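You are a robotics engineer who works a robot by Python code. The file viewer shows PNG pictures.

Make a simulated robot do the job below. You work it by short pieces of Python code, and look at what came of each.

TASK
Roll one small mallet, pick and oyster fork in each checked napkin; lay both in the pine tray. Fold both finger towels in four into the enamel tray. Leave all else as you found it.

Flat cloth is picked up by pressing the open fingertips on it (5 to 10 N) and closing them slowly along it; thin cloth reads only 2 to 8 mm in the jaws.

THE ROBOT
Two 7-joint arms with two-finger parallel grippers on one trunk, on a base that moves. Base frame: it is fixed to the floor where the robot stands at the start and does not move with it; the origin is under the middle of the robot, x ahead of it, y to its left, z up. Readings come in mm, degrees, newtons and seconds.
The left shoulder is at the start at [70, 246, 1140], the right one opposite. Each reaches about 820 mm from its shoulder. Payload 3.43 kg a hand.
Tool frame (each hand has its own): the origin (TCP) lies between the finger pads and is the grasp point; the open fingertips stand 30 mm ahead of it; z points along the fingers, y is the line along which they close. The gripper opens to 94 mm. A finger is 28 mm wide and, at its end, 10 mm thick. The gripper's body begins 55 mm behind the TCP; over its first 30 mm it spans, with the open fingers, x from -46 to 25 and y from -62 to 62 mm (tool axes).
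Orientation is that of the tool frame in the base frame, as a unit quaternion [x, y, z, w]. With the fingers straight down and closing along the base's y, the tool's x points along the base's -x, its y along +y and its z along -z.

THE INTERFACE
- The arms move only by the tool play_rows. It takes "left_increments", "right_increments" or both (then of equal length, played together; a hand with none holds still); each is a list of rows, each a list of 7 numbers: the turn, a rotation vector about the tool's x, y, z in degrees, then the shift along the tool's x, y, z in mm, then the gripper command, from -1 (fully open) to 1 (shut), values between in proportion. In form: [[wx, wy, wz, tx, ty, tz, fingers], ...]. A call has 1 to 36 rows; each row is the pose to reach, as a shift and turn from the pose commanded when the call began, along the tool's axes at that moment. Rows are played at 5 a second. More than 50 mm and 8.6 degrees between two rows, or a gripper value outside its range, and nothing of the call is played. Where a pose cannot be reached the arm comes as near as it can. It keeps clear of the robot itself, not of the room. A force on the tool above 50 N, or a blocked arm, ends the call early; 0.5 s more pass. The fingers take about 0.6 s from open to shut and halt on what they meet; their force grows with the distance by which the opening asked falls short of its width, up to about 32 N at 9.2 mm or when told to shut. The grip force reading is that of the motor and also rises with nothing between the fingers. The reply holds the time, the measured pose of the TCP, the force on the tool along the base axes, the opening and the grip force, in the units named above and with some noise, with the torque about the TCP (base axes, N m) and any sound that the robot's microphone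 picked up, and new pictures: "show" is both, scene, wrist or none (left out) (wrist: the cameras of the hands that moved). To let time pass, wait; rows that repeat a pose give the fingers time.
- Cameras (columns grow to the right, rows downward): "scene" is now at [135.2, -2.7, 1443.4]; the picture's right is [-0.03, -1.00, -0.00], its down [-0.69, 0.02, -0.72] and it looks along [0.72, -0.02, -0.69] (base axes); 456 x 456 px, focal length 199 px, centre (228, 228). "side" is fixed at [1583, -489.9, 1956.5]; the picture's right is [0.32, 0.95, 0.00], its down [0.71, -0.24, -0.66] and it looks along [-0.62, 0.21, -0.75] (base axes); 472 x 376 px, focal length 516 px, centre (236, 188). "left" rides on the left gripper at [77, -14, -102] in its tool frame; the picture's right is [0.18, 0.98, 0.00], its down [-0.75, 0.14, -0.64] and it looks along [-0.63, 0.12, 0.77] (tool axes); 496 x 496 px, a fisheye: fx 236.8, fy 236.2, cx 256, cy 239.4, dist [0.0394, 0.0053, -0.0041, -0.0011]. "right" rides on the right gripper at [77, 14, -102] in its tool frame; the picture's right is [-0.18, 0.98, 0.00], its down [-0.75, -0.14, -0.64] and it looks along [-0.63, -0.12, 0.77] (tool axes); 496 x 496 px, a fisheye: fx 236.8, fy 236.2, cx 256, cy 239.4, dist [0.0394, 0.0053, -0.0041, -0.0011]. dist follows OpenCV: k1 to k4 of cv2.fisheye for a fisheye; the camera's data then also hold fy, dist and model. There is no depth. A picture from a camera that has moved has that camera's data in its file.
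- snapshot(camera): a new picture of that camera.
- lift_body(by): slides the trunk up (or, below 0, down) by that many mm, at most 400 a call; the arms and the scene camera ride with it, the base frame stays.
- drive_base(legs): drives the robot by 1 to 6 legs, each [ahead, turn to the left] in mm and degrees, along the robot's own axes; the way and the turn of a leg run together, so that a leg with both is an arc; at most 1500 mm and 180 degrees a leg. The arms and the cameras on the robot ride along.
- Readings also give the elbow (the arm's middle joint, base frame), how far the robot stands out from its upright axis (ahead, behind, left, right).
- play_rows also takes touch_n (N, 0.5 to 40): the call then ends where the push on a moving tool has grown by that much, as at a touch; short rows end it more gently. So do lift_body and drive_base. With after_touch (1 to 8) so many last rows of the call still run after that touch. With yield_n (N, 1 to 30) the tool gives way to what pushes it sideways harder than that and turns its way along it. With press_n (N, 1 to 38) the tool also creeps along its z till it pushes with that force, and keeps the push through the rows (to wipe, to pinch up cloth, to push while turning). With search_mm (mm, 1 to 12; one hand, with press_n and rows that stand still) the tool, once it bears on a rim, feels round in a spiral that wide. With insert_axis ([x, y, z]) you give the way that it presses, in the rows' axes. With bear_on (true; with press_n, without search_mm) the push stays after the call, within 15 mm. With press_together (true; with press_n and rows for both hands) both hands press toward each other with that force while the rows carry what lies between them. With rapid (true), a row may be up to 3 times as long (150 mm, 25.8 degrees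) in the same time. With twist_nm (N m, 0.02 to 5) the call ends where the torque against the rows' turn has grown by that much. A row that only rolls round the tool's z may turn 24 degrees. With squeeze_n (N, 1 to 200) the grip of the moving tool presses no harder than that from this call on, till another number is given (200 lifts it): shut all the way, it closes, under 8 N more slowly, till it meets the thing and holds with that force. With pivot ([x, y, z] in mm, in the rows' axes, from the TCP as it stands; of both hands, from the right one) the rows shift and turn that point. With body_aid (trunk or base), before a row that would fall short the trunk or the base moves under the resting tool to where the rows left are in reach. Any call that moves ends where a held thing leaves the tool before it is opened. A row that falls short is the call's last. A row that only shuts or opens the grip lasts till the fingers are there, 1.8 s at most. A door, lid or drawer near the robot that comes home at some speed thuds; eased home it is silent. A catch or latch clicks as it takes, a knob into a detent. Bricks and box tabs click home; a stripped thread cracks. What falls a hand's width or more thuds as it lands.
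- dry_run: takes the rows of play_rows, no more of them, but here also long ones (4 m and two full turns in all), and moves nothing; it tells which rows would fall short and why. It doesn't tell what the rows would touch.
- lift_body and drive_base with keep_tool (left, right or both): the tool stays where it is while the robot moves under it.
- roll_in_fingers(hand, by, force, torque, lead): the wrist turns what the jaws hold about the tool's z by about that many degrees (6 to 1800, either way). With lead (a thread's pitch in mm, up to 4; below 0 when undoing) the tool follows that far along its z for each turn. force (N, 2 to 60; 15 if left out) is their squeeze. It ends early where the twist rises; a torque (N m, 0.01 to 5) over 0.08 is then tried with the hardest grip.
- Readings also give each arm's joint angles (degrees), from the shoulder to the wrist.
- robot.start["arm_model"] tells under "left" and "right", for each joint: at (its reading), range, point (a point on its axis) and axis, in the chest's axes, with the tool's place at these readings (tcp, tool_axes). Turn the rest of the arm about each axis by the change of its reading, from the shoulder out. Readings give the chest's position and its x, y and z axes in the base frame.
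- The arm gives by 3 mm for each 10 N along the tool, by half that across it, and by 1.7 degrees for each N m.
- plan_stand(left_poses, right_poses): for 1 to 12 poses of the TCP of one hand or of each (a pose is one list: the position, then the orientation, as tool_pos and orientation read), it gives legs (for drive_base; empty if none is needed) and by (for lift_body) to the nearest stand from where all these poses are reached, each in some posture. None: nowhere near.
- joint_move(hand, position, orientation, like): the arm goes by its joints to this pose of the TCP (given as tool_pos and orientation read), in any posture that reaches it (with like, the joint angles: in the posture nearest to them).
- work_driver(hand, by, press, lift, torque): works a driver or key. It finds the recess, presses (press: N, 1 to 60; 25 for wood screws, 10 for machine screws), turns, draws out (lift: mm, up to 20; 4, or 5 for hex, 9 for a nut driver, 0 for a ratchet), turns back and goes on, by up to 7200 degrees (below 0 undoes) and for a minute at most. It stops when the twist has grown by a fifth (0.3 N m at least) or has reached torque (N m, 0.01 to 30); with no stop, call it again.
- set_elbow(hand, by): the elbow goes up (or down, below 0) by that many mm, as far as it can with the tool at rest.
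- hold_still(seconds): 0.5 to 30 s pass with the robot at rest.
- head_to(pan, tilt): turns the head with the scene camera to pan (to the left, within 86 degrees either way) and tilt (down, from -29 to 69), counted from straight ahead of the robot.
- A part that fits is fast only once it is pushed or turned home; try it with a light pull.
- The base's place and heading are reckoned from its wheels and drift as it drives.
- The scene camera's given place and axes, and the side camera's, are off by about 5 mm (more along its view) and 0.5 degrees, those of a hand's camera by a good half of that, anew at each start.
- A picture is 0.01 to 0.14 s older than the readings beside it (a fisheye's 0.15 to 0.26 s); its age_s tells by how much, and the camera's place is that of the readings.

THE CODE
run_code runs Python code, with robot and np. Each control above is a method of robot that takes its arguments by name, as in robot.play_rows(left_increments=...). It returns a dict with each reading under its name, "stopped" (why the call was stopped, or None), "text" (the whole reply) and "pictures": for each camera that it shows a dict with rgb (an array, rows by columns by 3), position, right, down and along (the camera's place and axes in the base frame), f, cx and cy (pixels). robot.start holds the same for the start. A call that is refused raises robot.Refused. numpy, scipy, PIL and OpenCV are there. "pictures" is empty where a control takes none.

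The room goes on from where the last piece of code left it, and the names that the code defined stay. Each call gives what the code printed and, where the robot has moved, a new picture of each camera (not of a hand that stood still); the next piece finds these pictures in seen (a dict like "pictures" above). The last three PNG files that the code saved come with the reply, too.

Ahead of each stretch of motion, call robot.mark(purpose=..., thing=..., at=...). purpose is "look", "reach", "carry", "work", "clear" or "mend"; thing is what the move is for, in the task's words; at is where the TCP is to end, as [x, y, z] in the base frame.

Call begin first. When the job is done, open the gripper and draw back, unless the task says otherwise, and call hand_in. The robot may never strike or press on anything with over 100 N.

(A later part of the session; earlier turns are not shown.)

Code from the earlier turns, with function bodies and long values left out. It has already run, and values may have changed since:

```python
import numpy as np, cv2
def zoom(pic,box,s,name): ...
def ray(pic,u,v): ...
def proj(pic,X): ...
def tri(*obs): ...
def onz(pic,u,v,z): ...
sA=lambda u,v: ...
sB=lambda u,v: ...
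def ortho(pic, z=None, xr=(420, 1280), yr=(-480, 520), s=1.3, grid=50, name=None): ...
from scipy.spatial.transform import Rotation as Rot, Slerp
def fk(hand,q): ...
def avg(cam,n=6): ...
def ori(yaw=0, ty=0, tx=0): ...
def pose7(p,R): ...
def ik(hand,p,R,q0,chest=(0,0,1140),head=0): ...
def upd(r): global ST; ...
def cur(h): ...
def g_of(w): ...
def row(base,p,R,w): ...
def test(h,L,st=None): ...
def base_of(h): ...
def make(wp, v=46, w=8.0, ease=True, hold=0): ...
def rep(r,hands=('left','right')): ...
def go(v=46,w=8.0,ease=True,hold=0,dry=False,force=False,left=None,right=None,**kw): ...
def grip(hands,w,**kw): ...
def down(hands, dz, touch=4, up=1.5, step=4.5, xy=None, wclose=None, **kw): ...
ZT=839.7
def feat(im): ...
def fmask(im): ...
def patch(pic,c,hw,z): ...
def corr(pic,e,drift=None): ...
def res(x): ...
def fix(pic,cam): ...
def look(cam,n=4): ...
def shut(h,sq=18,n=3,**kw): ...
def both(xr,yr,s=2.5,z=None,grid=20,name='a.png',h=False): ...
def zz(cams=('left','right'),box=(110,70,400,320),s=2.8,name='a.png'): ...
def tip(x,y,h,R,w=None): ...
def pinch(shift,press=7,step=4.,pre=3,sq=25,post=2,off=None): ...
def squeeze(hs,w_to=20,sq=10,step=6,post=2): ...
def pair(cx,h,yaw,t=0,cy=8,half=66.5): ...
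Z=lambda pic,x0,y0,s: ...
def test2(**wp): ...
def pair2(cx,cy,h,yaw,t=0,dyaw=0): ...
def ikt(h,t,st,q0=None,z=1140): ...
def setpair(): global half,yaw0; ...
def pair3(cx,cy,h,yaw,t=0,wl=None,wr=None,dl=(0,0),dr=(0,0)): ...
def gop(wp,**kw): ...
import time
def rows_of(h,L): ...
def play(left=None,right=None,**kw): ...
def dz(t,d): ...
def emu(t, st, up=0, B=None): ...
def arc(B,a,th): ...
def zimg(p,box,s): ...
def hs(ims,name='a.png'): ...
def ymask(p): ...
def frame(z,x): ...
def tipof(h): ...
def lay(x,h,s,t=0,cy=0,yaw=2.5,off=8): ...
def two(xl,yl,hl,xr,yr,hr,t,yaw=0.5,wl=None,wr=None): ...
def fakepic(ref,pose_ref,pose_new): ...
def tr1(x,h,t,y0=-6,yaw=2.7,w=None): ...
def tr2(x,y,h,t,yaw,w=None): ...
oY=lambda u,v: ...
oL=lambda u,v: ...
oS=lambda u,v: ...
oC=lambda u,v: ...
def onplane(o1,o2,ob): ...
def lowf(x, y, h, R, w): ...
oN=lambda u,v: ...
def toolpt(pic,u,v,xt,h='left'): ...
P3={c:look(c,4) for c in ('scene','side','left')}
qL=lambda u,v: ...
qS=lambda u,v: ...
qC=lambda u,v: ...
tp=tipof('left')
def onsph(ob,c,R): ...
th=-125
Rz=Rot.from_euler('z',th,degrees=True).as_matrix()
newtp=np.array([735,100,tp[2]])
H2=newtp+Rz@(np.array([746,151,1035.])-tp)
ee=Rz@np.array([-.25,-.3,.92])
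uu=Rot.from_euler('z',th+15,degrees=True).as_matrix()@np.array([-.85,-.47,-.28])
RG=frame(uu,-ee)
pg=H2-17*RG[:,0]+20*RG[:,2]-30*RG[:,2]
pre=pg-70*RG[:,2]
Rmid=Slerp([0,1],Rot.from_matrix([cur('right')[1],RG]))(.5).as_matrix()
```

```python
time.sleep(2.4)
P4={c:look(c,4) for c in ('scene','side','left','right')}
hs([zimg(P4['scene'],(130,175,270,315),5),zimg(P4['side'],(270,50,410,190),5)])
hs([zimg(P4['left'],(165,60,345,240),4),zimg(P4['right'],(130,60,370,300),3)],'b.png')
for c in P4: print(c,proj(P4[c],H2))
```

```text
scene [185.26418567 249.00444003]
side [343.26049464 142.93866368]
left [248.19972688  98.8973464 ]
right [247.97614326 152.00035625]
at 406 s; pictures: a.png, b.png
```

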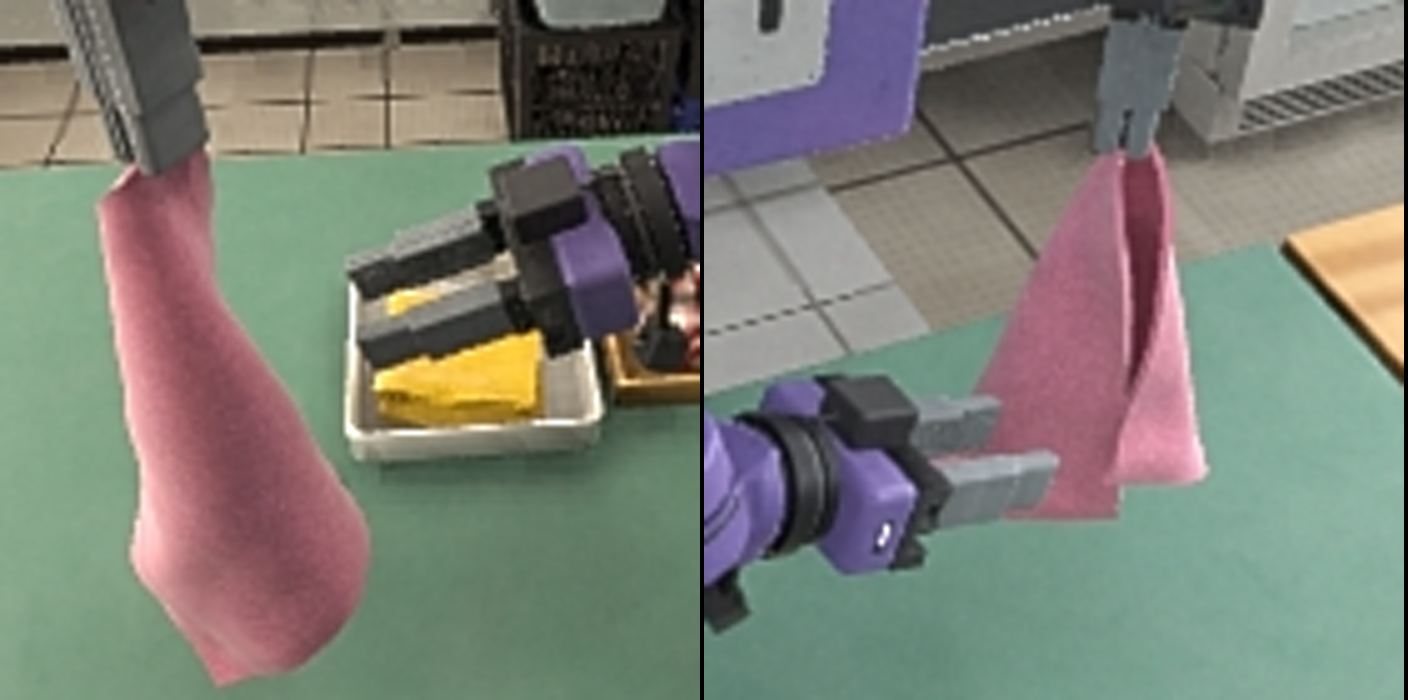

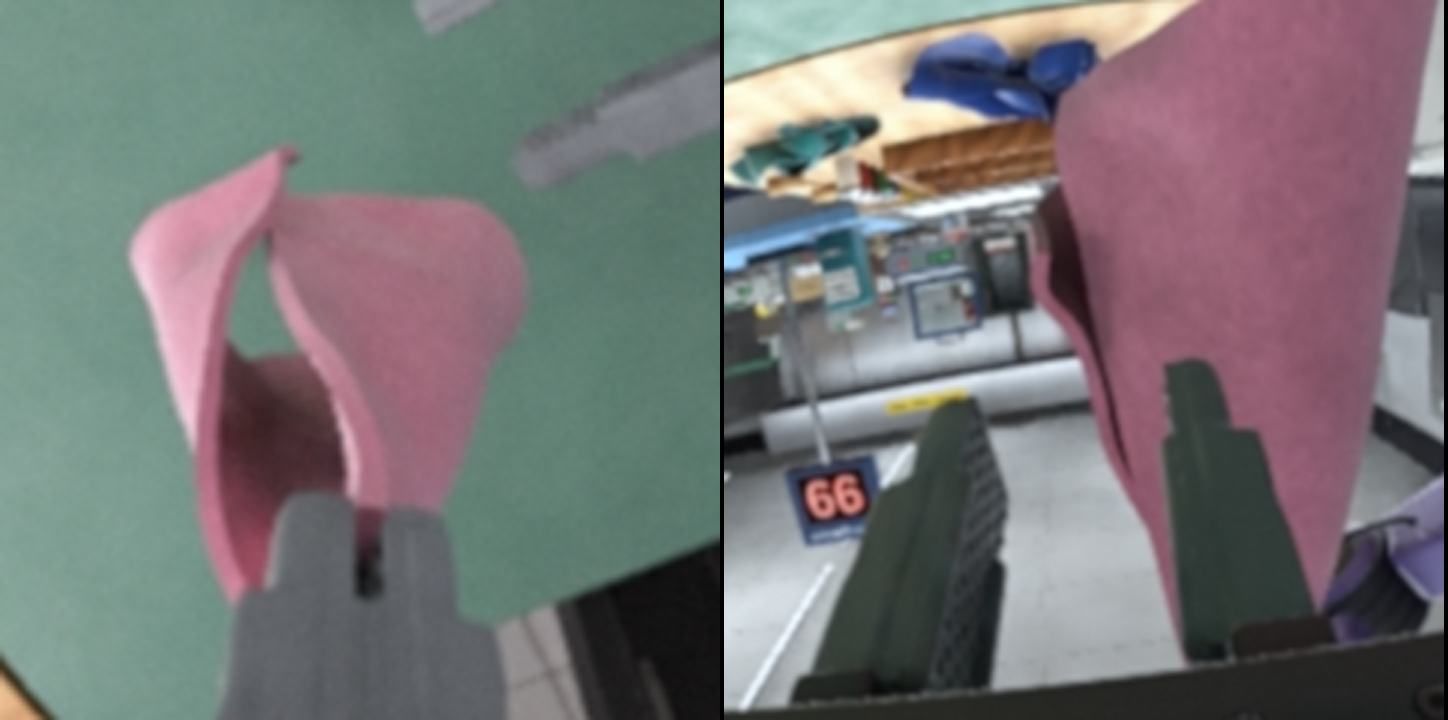

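```python
pr,Rr=cur('right')
wL=lambda u,v:(P4['left'],165+u/4-.5,60+v/4-.5)
wR=lambda u,v:(P4['right'],130+(u-724)/3-.5,60+v/3-.5)
wS=lambda u,v:(P4['side'],270+(u-704)/5-.5,50+v/5-.5)
def show(n,X): print(n,X,(Rr.T@(np.array(X[0] if isinstance(X,tuple) else X)-pr)).round(1))
show('H LR',tri(wL(295,155),wR(1034,228)))
show('H LS',tri(wL(295,155),wS(1110,483)))
show('H RS',tri(wR(1034,228),wS(1110,483)))
show('lobe H',tri(wL(135,240),wS(1207,472)))
show('lobe H2',tri(wL(135,240),wR(1058,185)))
for uv in ((1038,285),(1060,320),(1080,350),(1100,420),(1120,480)):
    show('edge',onplane(wS(1110,483),wS(1140,375),wR(*uv)))
show('C2',tri(wL(275,200),wS(1119,517)))
show('inner bottom',tri(wL(470,203),wR(1200,0)))
for uv in ((1057,130),(1070,200),(1090,300),(1110,400)):
    show('inner silhouette',onplane(wS(1119,517),wS(1128,380),wR(*uv)))
hs([zimg(P4['right'],(205,80,305,230),7),zimg(P4['side'],(325,110,385,165),14)])
```

```text
H LR (array([ 782.7,  100. , 1020. ]), [2.4, 2.4]) [29.1 -8.  94.8]
H LS (array([ 783. ,  102.6, 1026.8]), [4.0, 4.0]) [21.9 -9.  95.3]
H RS (array([ 783.1,  108.7, 1021. ]), [2.3, 2.3]) [ 25.9  -9.8 102.7]
lobe H (array([ 779.6,  164.5, 1011.1]), [3.4, 3.4]) [ 20.2 -15.1 158.9]
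lobe H2 (array([ 775. ,  163.5, 1003.2]), [2.5, 2.5]) [ 27.6 -10.  160.8]
edge [ 786.4  105.3 1036. ] [ 12.6 -13.1  94.8]
edge [ 781.5  109.5 1047.5] [ 0.1 -9.4 96.3]
edge [ 776.8  113.5 1058. ] [-11.5  -5.9  97.9]
edge [ 773.6  116.8 1081.7] [-35.4  -4.2  94.9]
edge [ 769.5  120.7 1104.1] [-58.2  -1.7  93. ]
C2 (array([768.8, 122. , 982.5]), [5.4, 5.4]) [ 58.1   3.6 128.1]
inner bottom (array([739.1,  55.5, 974.6]), [4.1, 4.1]) [81.  44.  71.4]
inner silhouette [772.9 124.9 989.5] [ 50.9  -1.2 128.3]
inner silhouette [ 772.4  121.9 1012.1] [ 30.   -1.1 119.2]
inner silhouette [ 771.1  118.1 1043.7] [  0.6  -0.4 107.1]
inner silhouette [ 769.8  114.4 1075.2] [-28.8   0.2  95. ]
at 406 s; pictures: a.png
```

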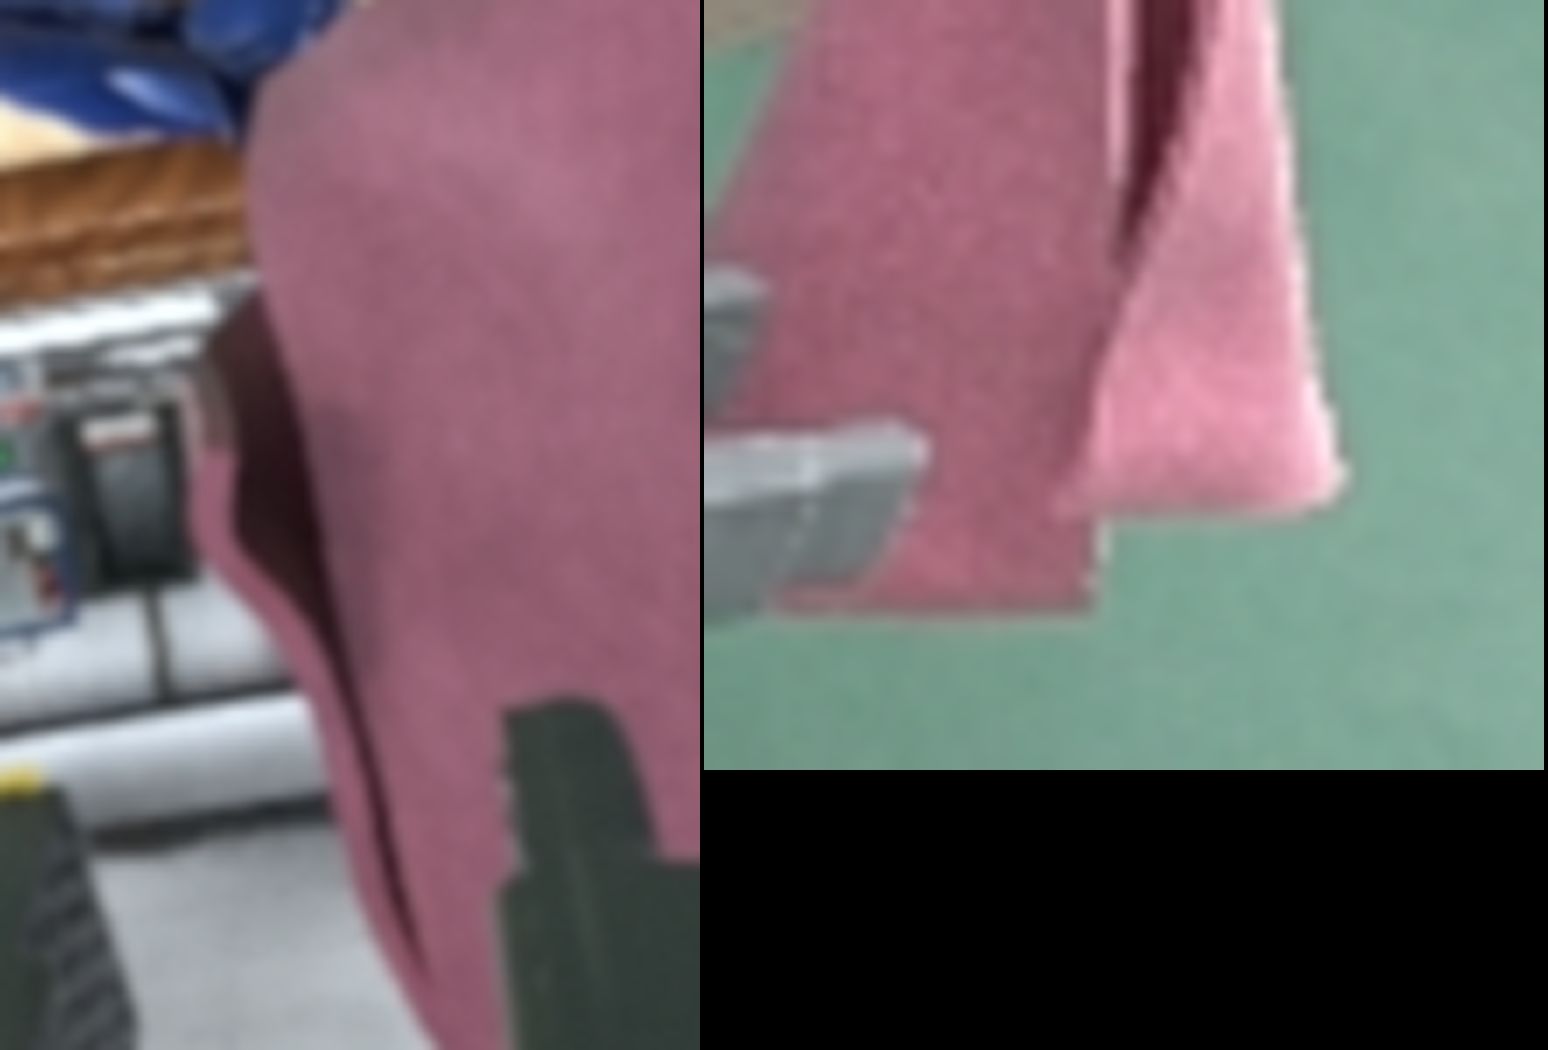

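```python
r=go(right=[(pr+Rr@[7,-14,25],Rr,34),(pr+Rr@[10,-19.5,57],Rr,32)],v=20)
P5={c:look(c,4) for c in ('side','left','right')}
hs([zimg(P5['right'],(185,100,315,250),5.5),zimg(P5['left'],(195,65,325,195),6)])
```

```text
t 407.8 stopped None
  right [ 799.2   71.3 1049.1] z [-0.15  0.95 -0.28] y [-0.99 -0.17 -0.04] F [-3.7, -0.7, 1.0] w 31.2 gf 0.0 q [ 96.  31.  76.  91.   5. -46. -78.]
  > right joints allow a turn about the tool's z of: [280.0, -140.0]
at 408 s; pictures: scene, right, side, a.png
```

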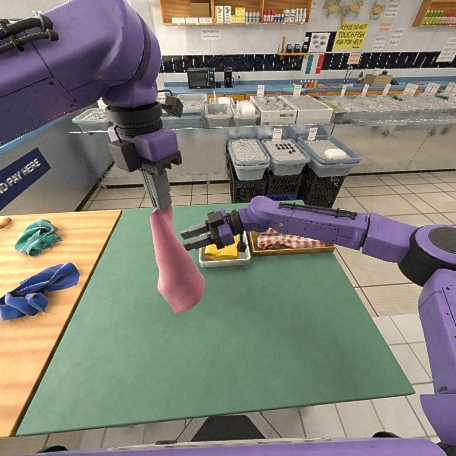

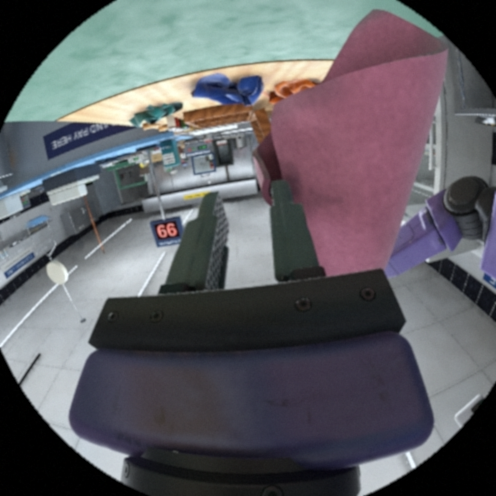

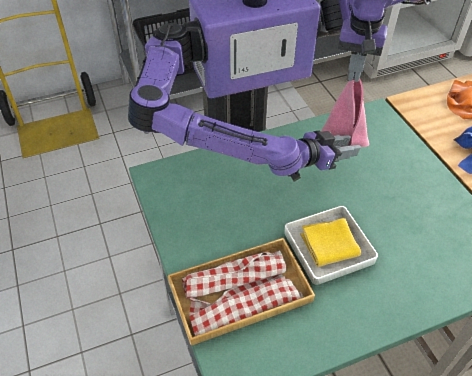

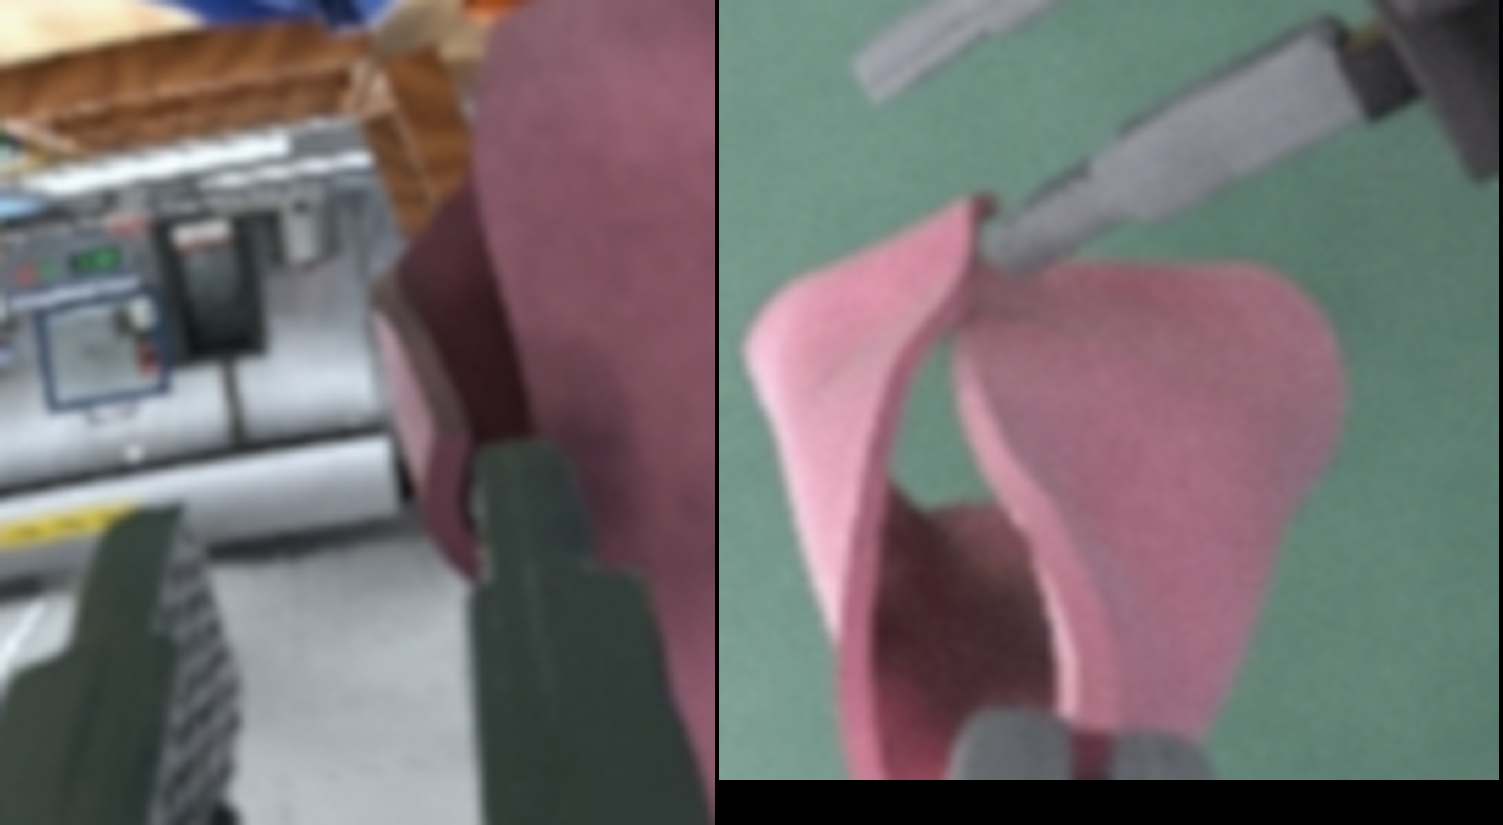

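```python
pr,Rr=cur('right')
X=tri((P5['right'],185+453/5.5-.5,100+433/5.5-.5),(P5['left'],195+(988-719)/6-.5,65+202/6-.5));show('H',X)
X2=tri((P5['right'],185+453/5.5-.5,100+433/5.5-.5),(P4['right'],205+215/7-.5,80+450/7-.5));show('H rr',X2)
show('tip',onz(P5['left'],195+(990-719)/6-.5,65+232/6-.5,(pr+Rr@[-12,16,30])[2]))
q=Rr.T@(X[0]-pr)
adv=float(np.clip(q[2]+20-30,18,30));print(adv)
r=go(right=[(pr+Rr@[0,3,3],Rr,31),(pr+Rr@[0,3,adv*.6],Rr,31),(pr+Rr@[0,2,adv],Rr,31)],v=7)
P6={c:look(c,3) for c in ('side','left','right')}
hs([zimg(P6['right'],(185,100,315,250),5.5),zimg(P6['left'],(195,65,325,195),6)])
```

```text
H (array([ 781.2,   98.2, 1026.8]), [0.8, 0.8]) [12.7 14.1 34.4]
H rr (array([ 783.6,   93. , 1026.4]), [1.0, 1.0]) [14.7 12.6 29.2]
tip [ 776.84219898   97.70452146 1051.69711372] [-11.4  17.6  27.7]
24.405888920569637
t 409.7 stopped None
  right [ 793.2   93.9 1042.6] z [-0.15  0.95 -0.28] y [-0.99 -0.16 -0.04] F [-3.1, -0.8, 1.4] w 31.2 gf 0.0 q [ 96.  28.  76.  90.   4. -42. -78.]
  > right joints allow a turn about the tool's z of: [280.0, -140.0]
at 411 s; pictures: scene, right, side, a.png
```

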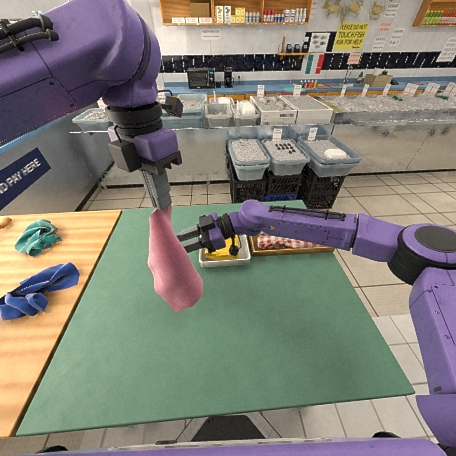

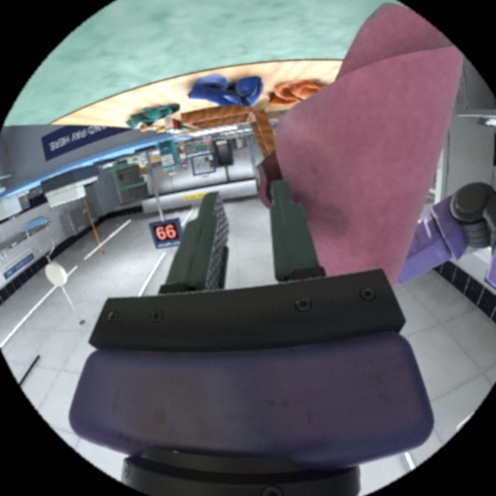

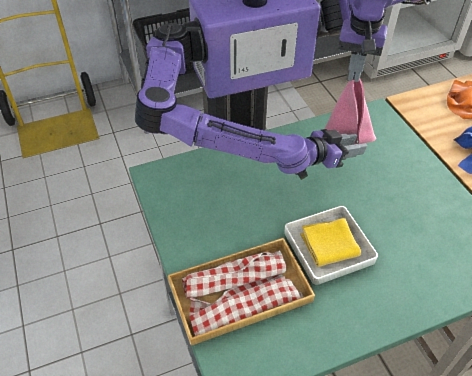

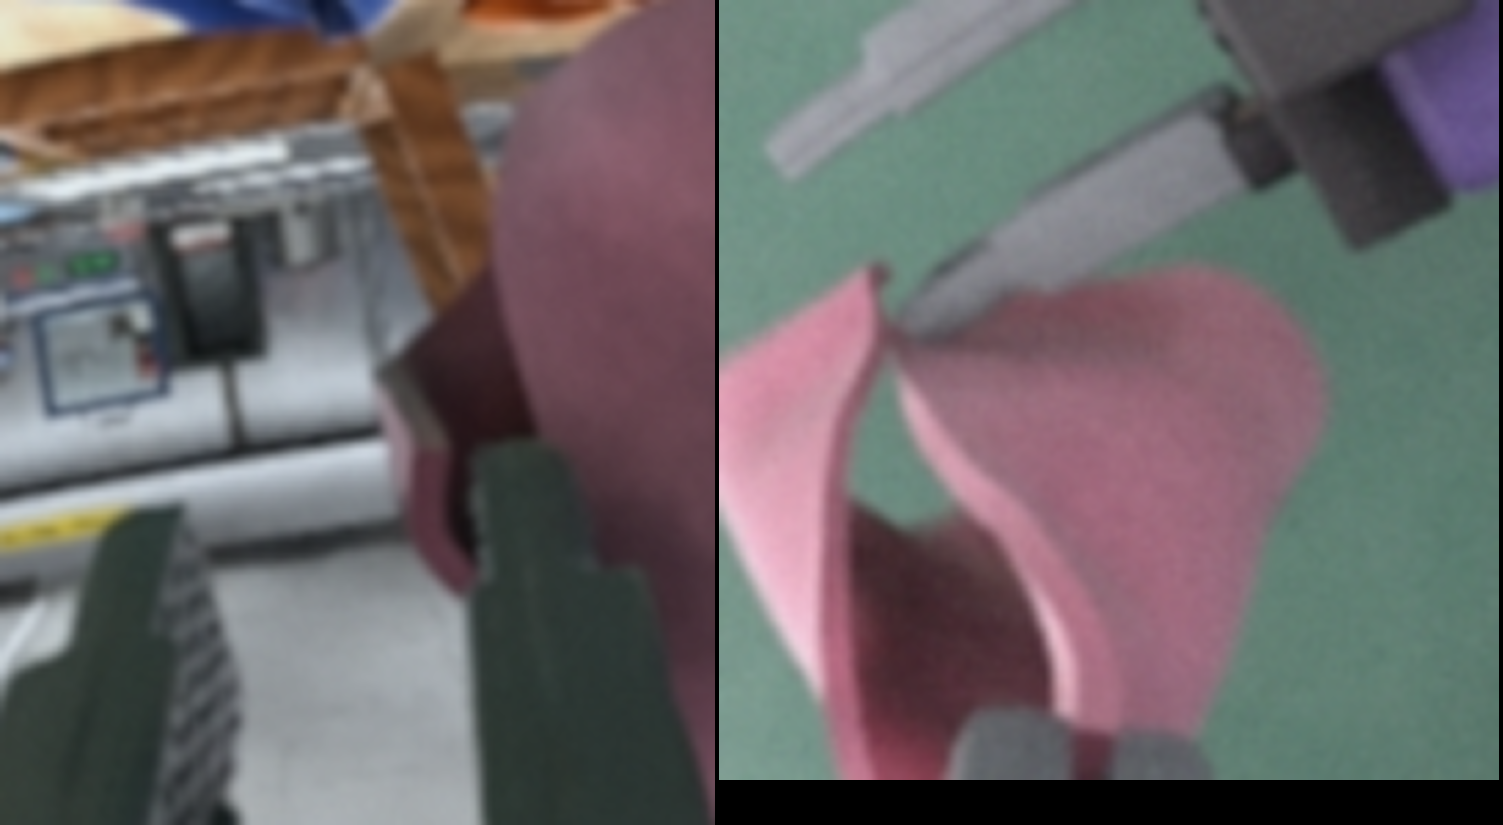

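```python
robot.mark(purpose="mend",thing="second corner of the pink finger towel",at=[788,92,1028])
pr,Rr=cur('right')
X=tri((P6['right'],185+430/5.5-.5,100+445/5.5-.5),(P6['left'],195+(880-719)/6-.5,65+270/6-.5));show('H',X)
r=go(right=[(pr+Rr@[8,1,-1],Rr,31),(pr+Rr@[20,4,-2],Rr,31)],v=6)
time.sleep(1)
P6={c:look(c,3) for c in ('side','left','right')}
hs([zimg(P6['right'],(185,100,315,250),5.5),zimg(P6['left'],(185,65,315,195),6)])
```

```text
H (array([ 777.7,  125.4, 1021.6]), [0.9, 0.9]) [10.4 10.9 38. ]
t 412.2 stopped None
  right [ 791.5   86.3 1023.7] z [-0.15  0.95 -0.28] y [-0.99 -0.16 -0.04] F [-3.4, -0.2, 1.3] w 31.2 gf 0.0 q [ 93.  29.  76.  91.   4. -42. -81.]
  > right joints allow a turn about the tool's z of: [290.0, -140.0]
at 414 s; pictures: scene, right, side, a.png
```

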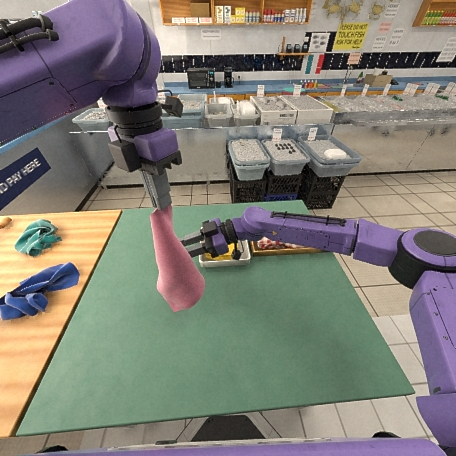

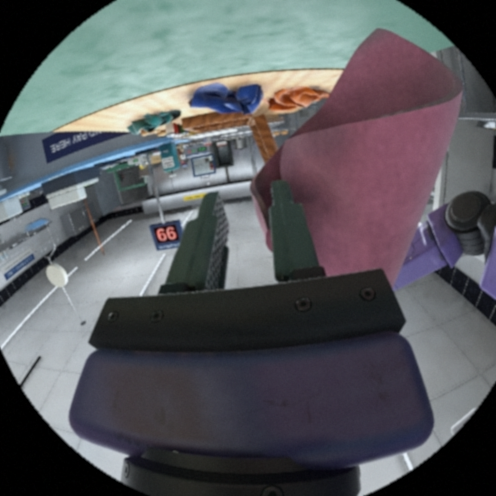

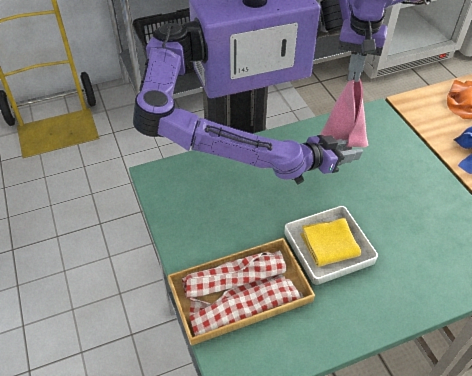

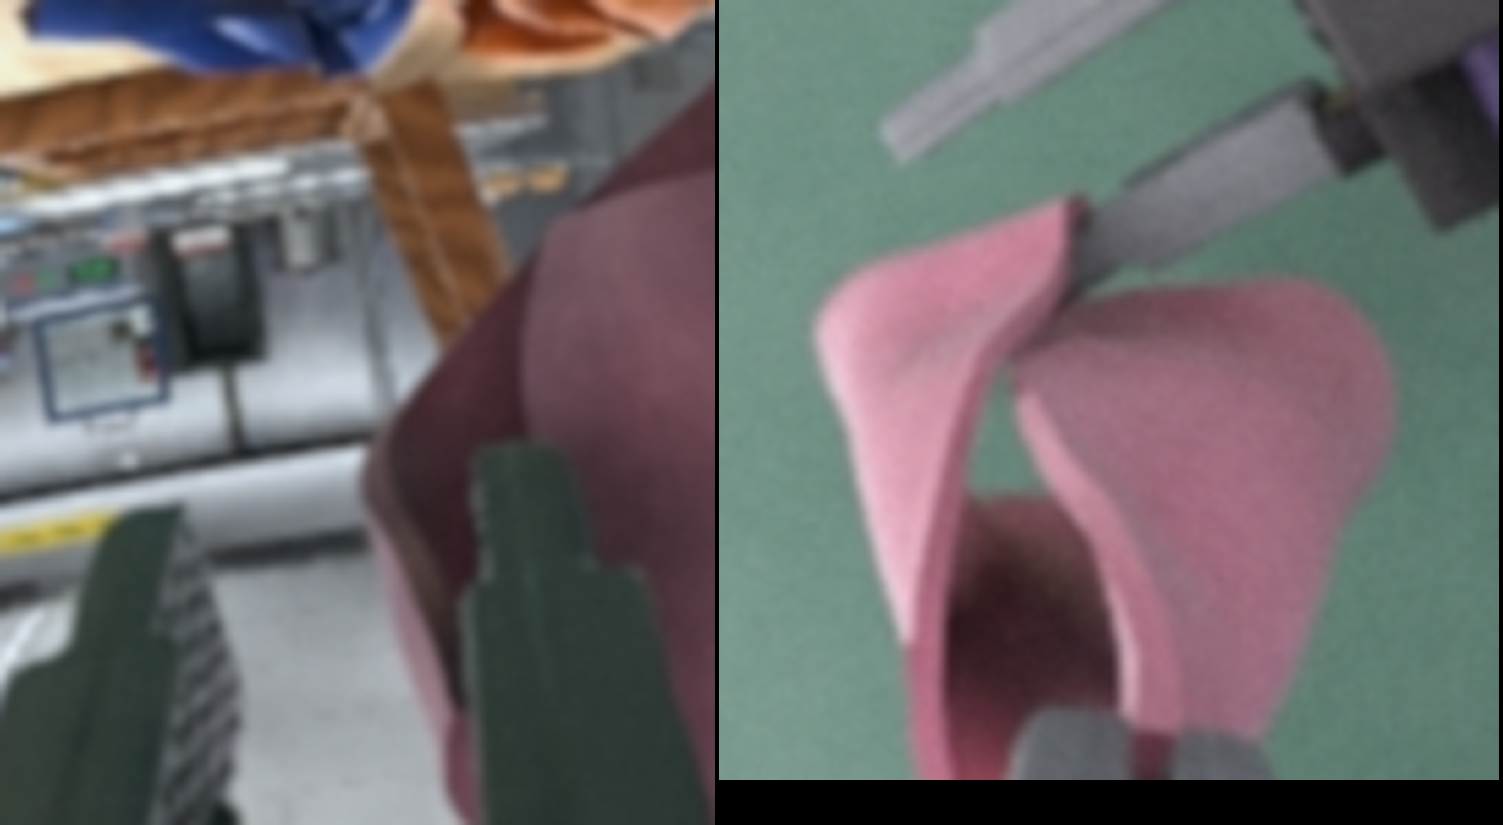

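```python
pr,Rr=cur('right')
X=tri((P6['right'],185+457/5.5-.5,100+712/5.5-.5),(P6['left'],185+(1080-719)/6-.5,65+205/6-.5));show('H',X)
```

```text
H (array([ 779. ,   92.7, 1027.1]), [1.9, 1.9]) [-6.  11.1  7. ]
at 414 s; pictures: none, as the robot has not moved
```

```python
r=go(right=[(pr+Rr@[-8,4,0],Rr,31),(pr+Rr@[-19,5,0],Rr,31)],v=6)
P6={c:look(c,2) for c in ('left','right')}
hs([zimg(P6['right'],(185,100,315,250),5.5),zimg(P6['left'],(185,65,315,195),6)],'b.png')
```

```text
t 416.2 stopped None
  right [ 785.    90.3 1041.3] z [-0.15  0.95 -0.28] y [-0.99 -0.16 -0.04] F [-3.9, -0.2, 0.9] w 31.2 gf 0.0 q [ 96.  29.  76.  93.   4. -41. -79.]
  > right joints allow a turn about the tool's z of: [290.0, -140.0]
at 417 s; pictures: scene, right, side, b.png
```

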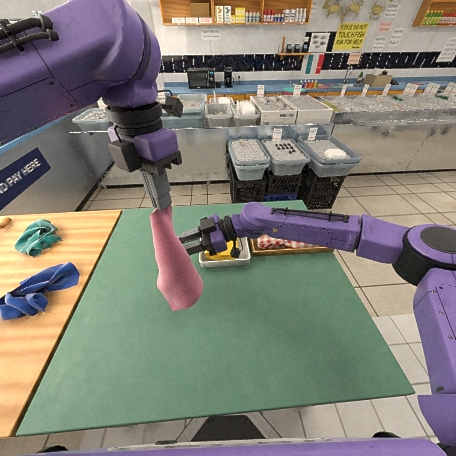

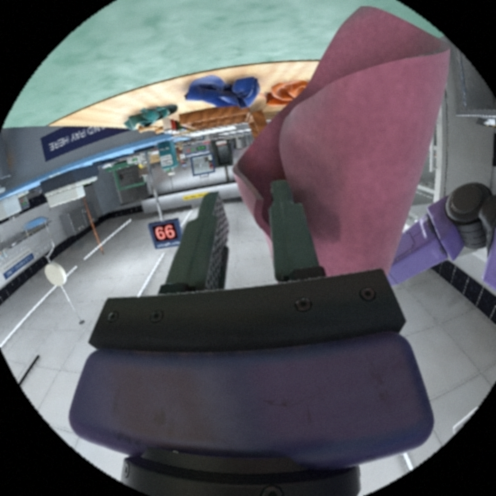

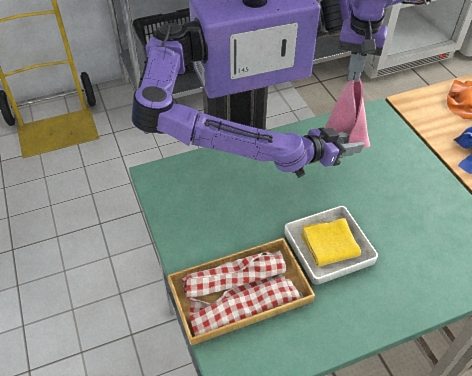

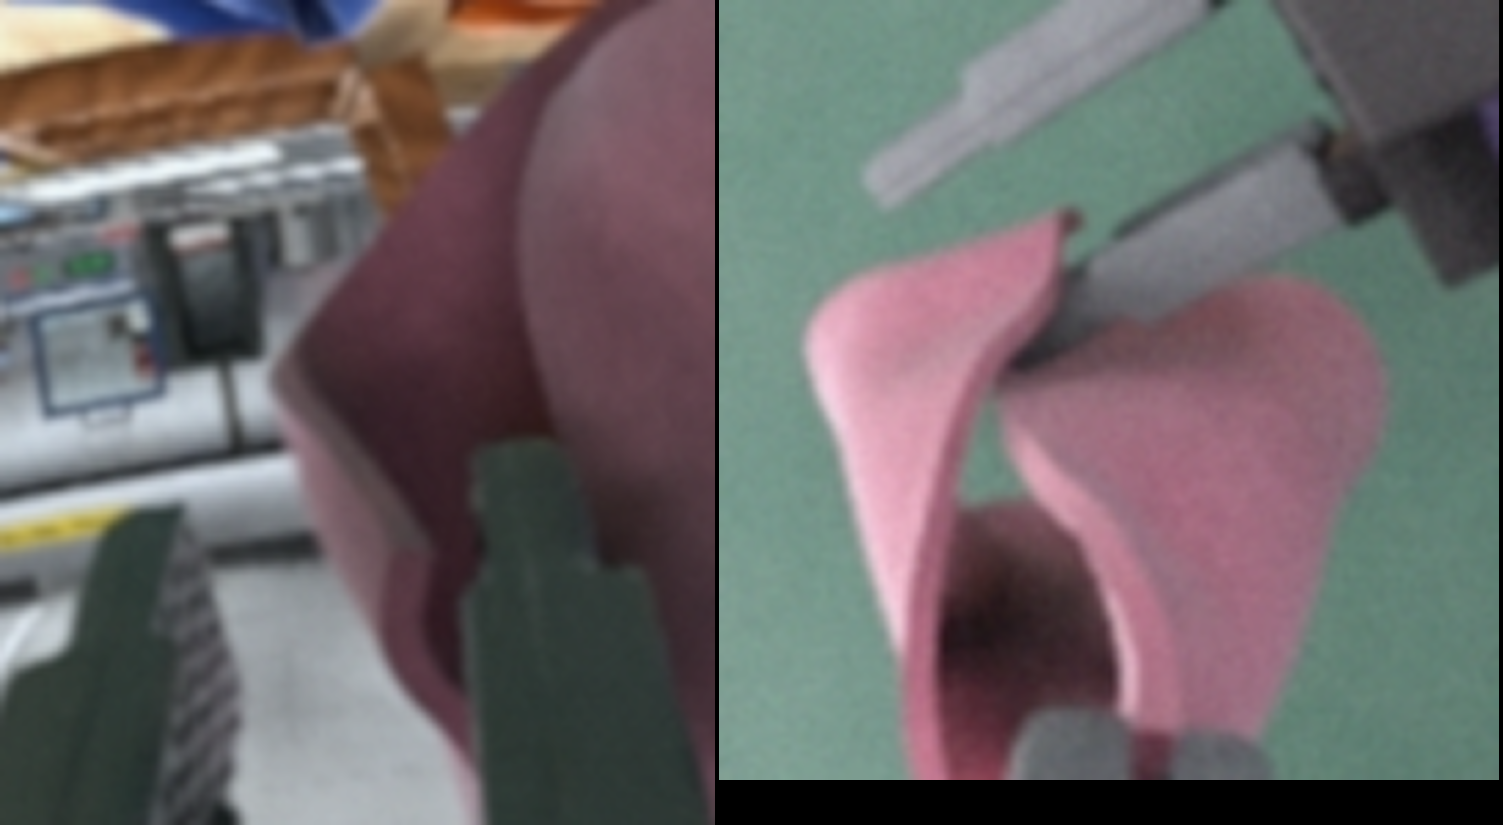

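```python
r=shut('right',25,2)
p=look('right',2);hs([zimg(p,(185,100,315,250),5)],'c.png')
assert 1.5<r['right_grip_width']<4.5
tl,tr_=tipof('left'),tipof('right');Rl0,Rr0=cur('left')[1],cur('right')[1]
m0=(tl+tr_)/2;d0=tl-tr_;D0=np.linalg.norm(d0);print(D0)
m1=np.array([790,0,ZT+270]);d1=np.array([0,1.,0]);D1=194
sr=Slerp([0,1],Rot.from_matrix([Rr0,ori(90)]));sl=Slerp([0,1],Rot.from_matrix([Rl0,ori(-90)]))
Lw=[];Rw=[]
for s in (.2,.4,.6,.8,1):
    d=(1-s)*d0/D0+s*d1;d/=np.linalg.norm(d);D=(1-s)*D0+s*D1-8*np.sin(np.pi*s);m=(1-s)*m0+s*m1
    Ra,Rb=sl(s).as_matrix(),sr(s).as_matrix()
    Lw.append((m+d*D/2-30*Ra[:,2],Ra,None));Rw.append((m-d*D/2-30*Rb[:,2],Rb,None))
robot.mark(purpose="work",thing="spread the pink finger towel",at=[790,97,ZT+300])
r=go(left=Lw,right=Rw,w=7)
time.sleep(1.0)
P7={c:look(c,3) for c in ('scene','side','left','right')}
hs([zimg(P7['scene'],(150,175,310,335),4.4),zimg(P7['side'],(240,50,400,210),4.4)])
hs([zimg(P7['left'],(130,40,370,300),3),zimg(P7['right'],(130,40,370,300),3)],'b.png')
```

```text
t 418.0 stopped None
  right [ 784.4   90.3 1041.1] z [-0.14  0.95 -0.28] y [-0.99 -0.16 -0.04] F [-3.6, -0.6, 1.3] w 2.9 gf 32.3 q [ 96.  29.  76.  93.   3. -41. -79.]
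  > right joints allow a turn about the tool's z of: [290.0, -140.0]
180.96016666208217
t 422.8 stopped None
  left [ 789.8   97.2 1140. ] z [-0. -0. -1.] y [ 1. -0.  0.] F [-0.1, -5.4, 3.1] w 2.4 gf 32.2 q [147.  19.  46.  90.  -7. -96. -17.]
  right [ 790.6  -96.9 1139.5] z [-0.01  0.   -1.  ] y [-1.    0.    0.01] F [0.4, 2.5, -1.2] w 2.9 gf 32.2 q [150.  14.  42.  89.  -2. -93. -21.]
  > left joints allow a turn about the tool's z of: [220.0, -190.0]
  > right joints allow a turn about the tool's z of: [160.0, -220.0]
at 425 s; pictures: scene, right, left, side, c.png, a.png, b.png
```

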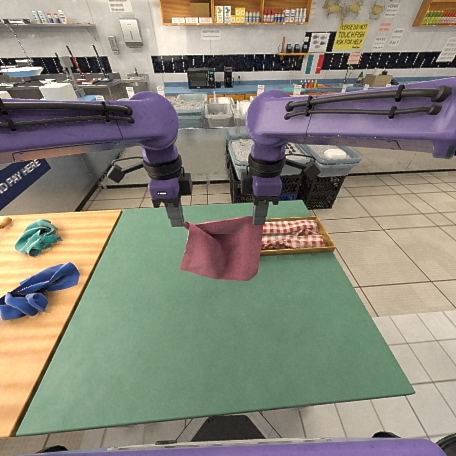

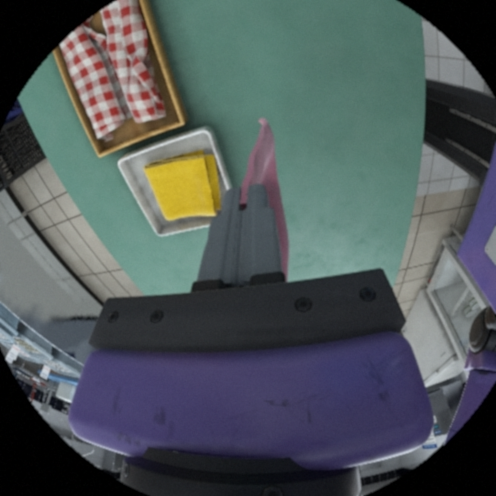

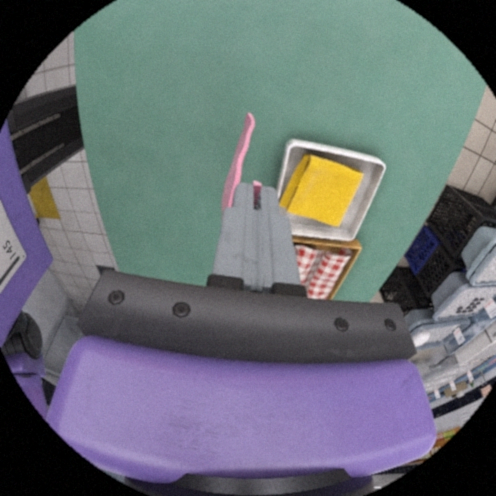

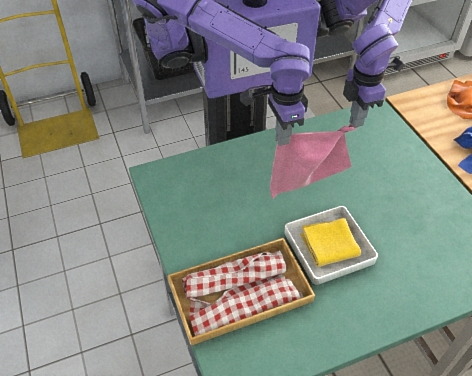

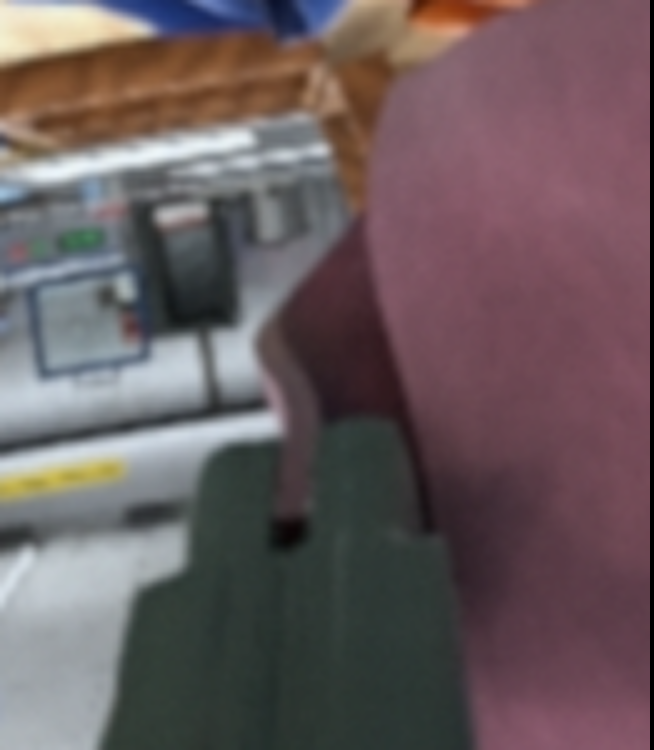

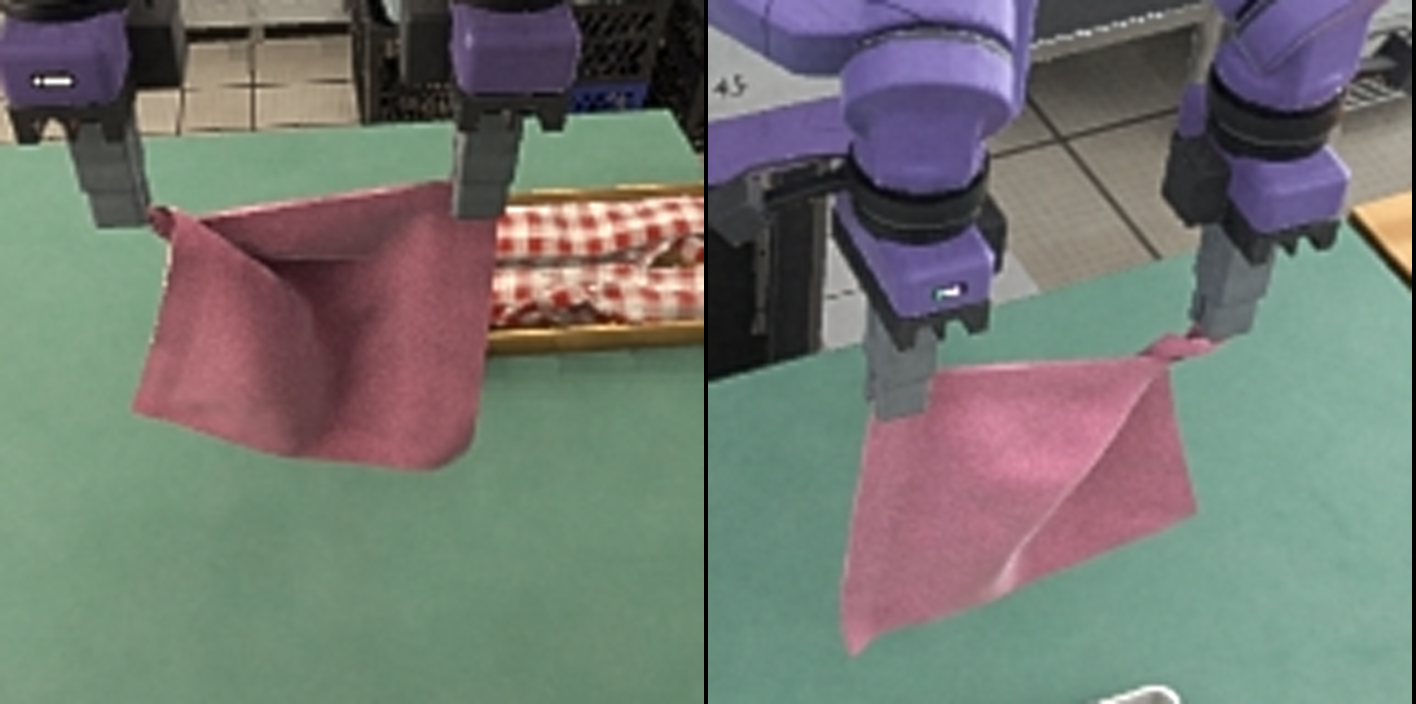

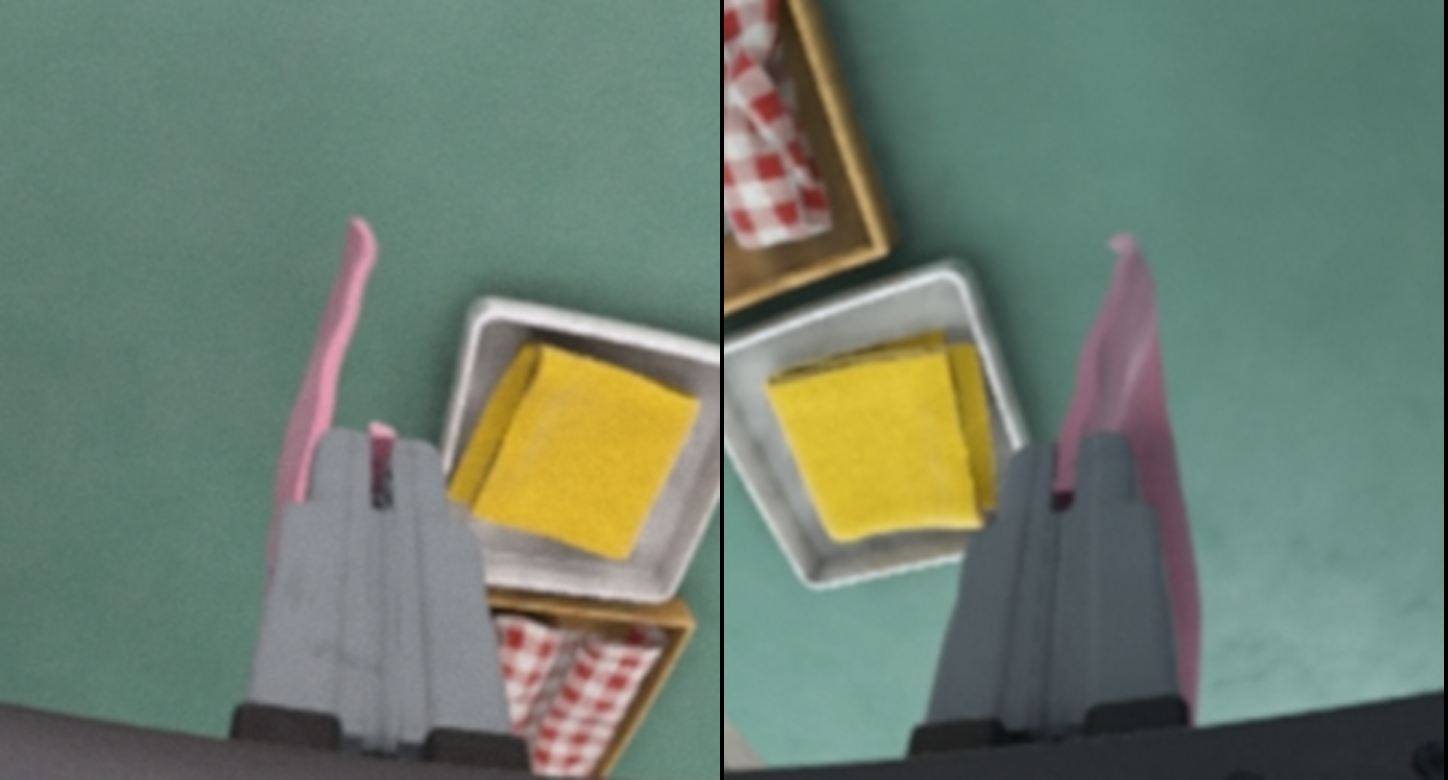

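```python
robot.mark(purpose="mend",thing="untwist the left corner of the pink finger towel",at=[790,80,ZT+300])
pl,Rl=cur('left')
ys=[-100,-118,-140,-162,-184,-206,-228,-250,-270,-288,-300]
dy=[-4,-7,-8,-8,-8,-10,-13,-16,-18,-18,-18]
p0,Rb=base_of('left')
rows=[[0,0,float(-(y+90)),*[float(v) for v in Rb.T@(pl+[0,d,0]-p0)],1] for y,d in zip(ys,dy)]
print(robot.dry_run(left_increments=rows)['text'])
```

```text
every row is in reach
at 425 s; pictures: scene, side
```

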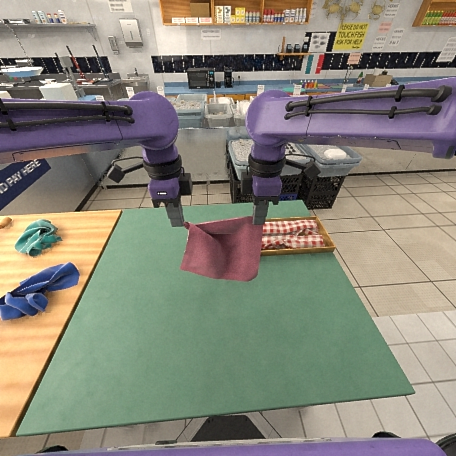

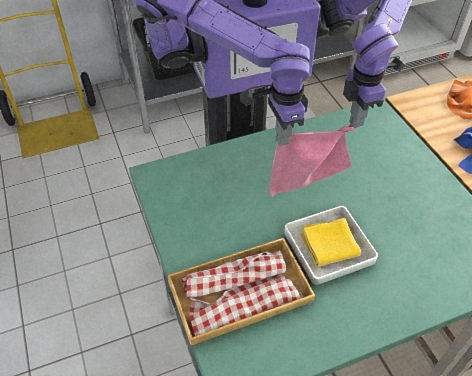

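```python
try:
    r=upd(robot.play_rows(left_increments=rows))
except robot.Refused as e:
    print('refused',e)
    ys2=np.linspace(-90,-300,28)[1:];dy2=np.interp(-ys2,[90]+[-y for y in ys],[0]+dy)
    rows=[[0,0,float(-(y+90)),*[float(v) for v in Rb.T@(pl+[0,d,0]-p0)],1] for y,d in zip(ys2,dy2)]
    r=upd(robot.play_rows(left_increments=rows))
rep(r,['left','right'])
time.sleep(1.0)
P7={c:look(c,3) for c in ('scene','side','left','right')}
hs([zimg(P7['scene'],(150,175,310,335),4.4),zimg(P7['side'],(240,50,400,210),4.4)])
hs([zimg(P7['left'],(130,40,370,300),3),zimg(P7['right'],(130,40,370,300),3)],'b.png')
```

```text
refused row 1 steps farther than a row can; nothing moved
t 431.1 stopped None
  left [ 790.    78.3 1139.9] z [-0.   -0.01 -1.  ] y [-0.86  0.5  -0.  ] F [1.4, -8.5, 3.6] w 2.6 gf 31.2 q [  99.   26.  109.   88.  -20. -149. -174.]
  right [ 790.3  -95.6 1139.2] z [-0.    0.01 -1.  ] y [-1. -0.  0.] F [-0.5, 5.9, -1.4] w 2.9 gf 31.3 q [150.  14.  42.  89.  -2. -92. -21.]
  > left joints allow a turn about the tool's z of: [10.0, -360.0]
at 432 s; pictures: scene, left, side, a.png, b.png
```

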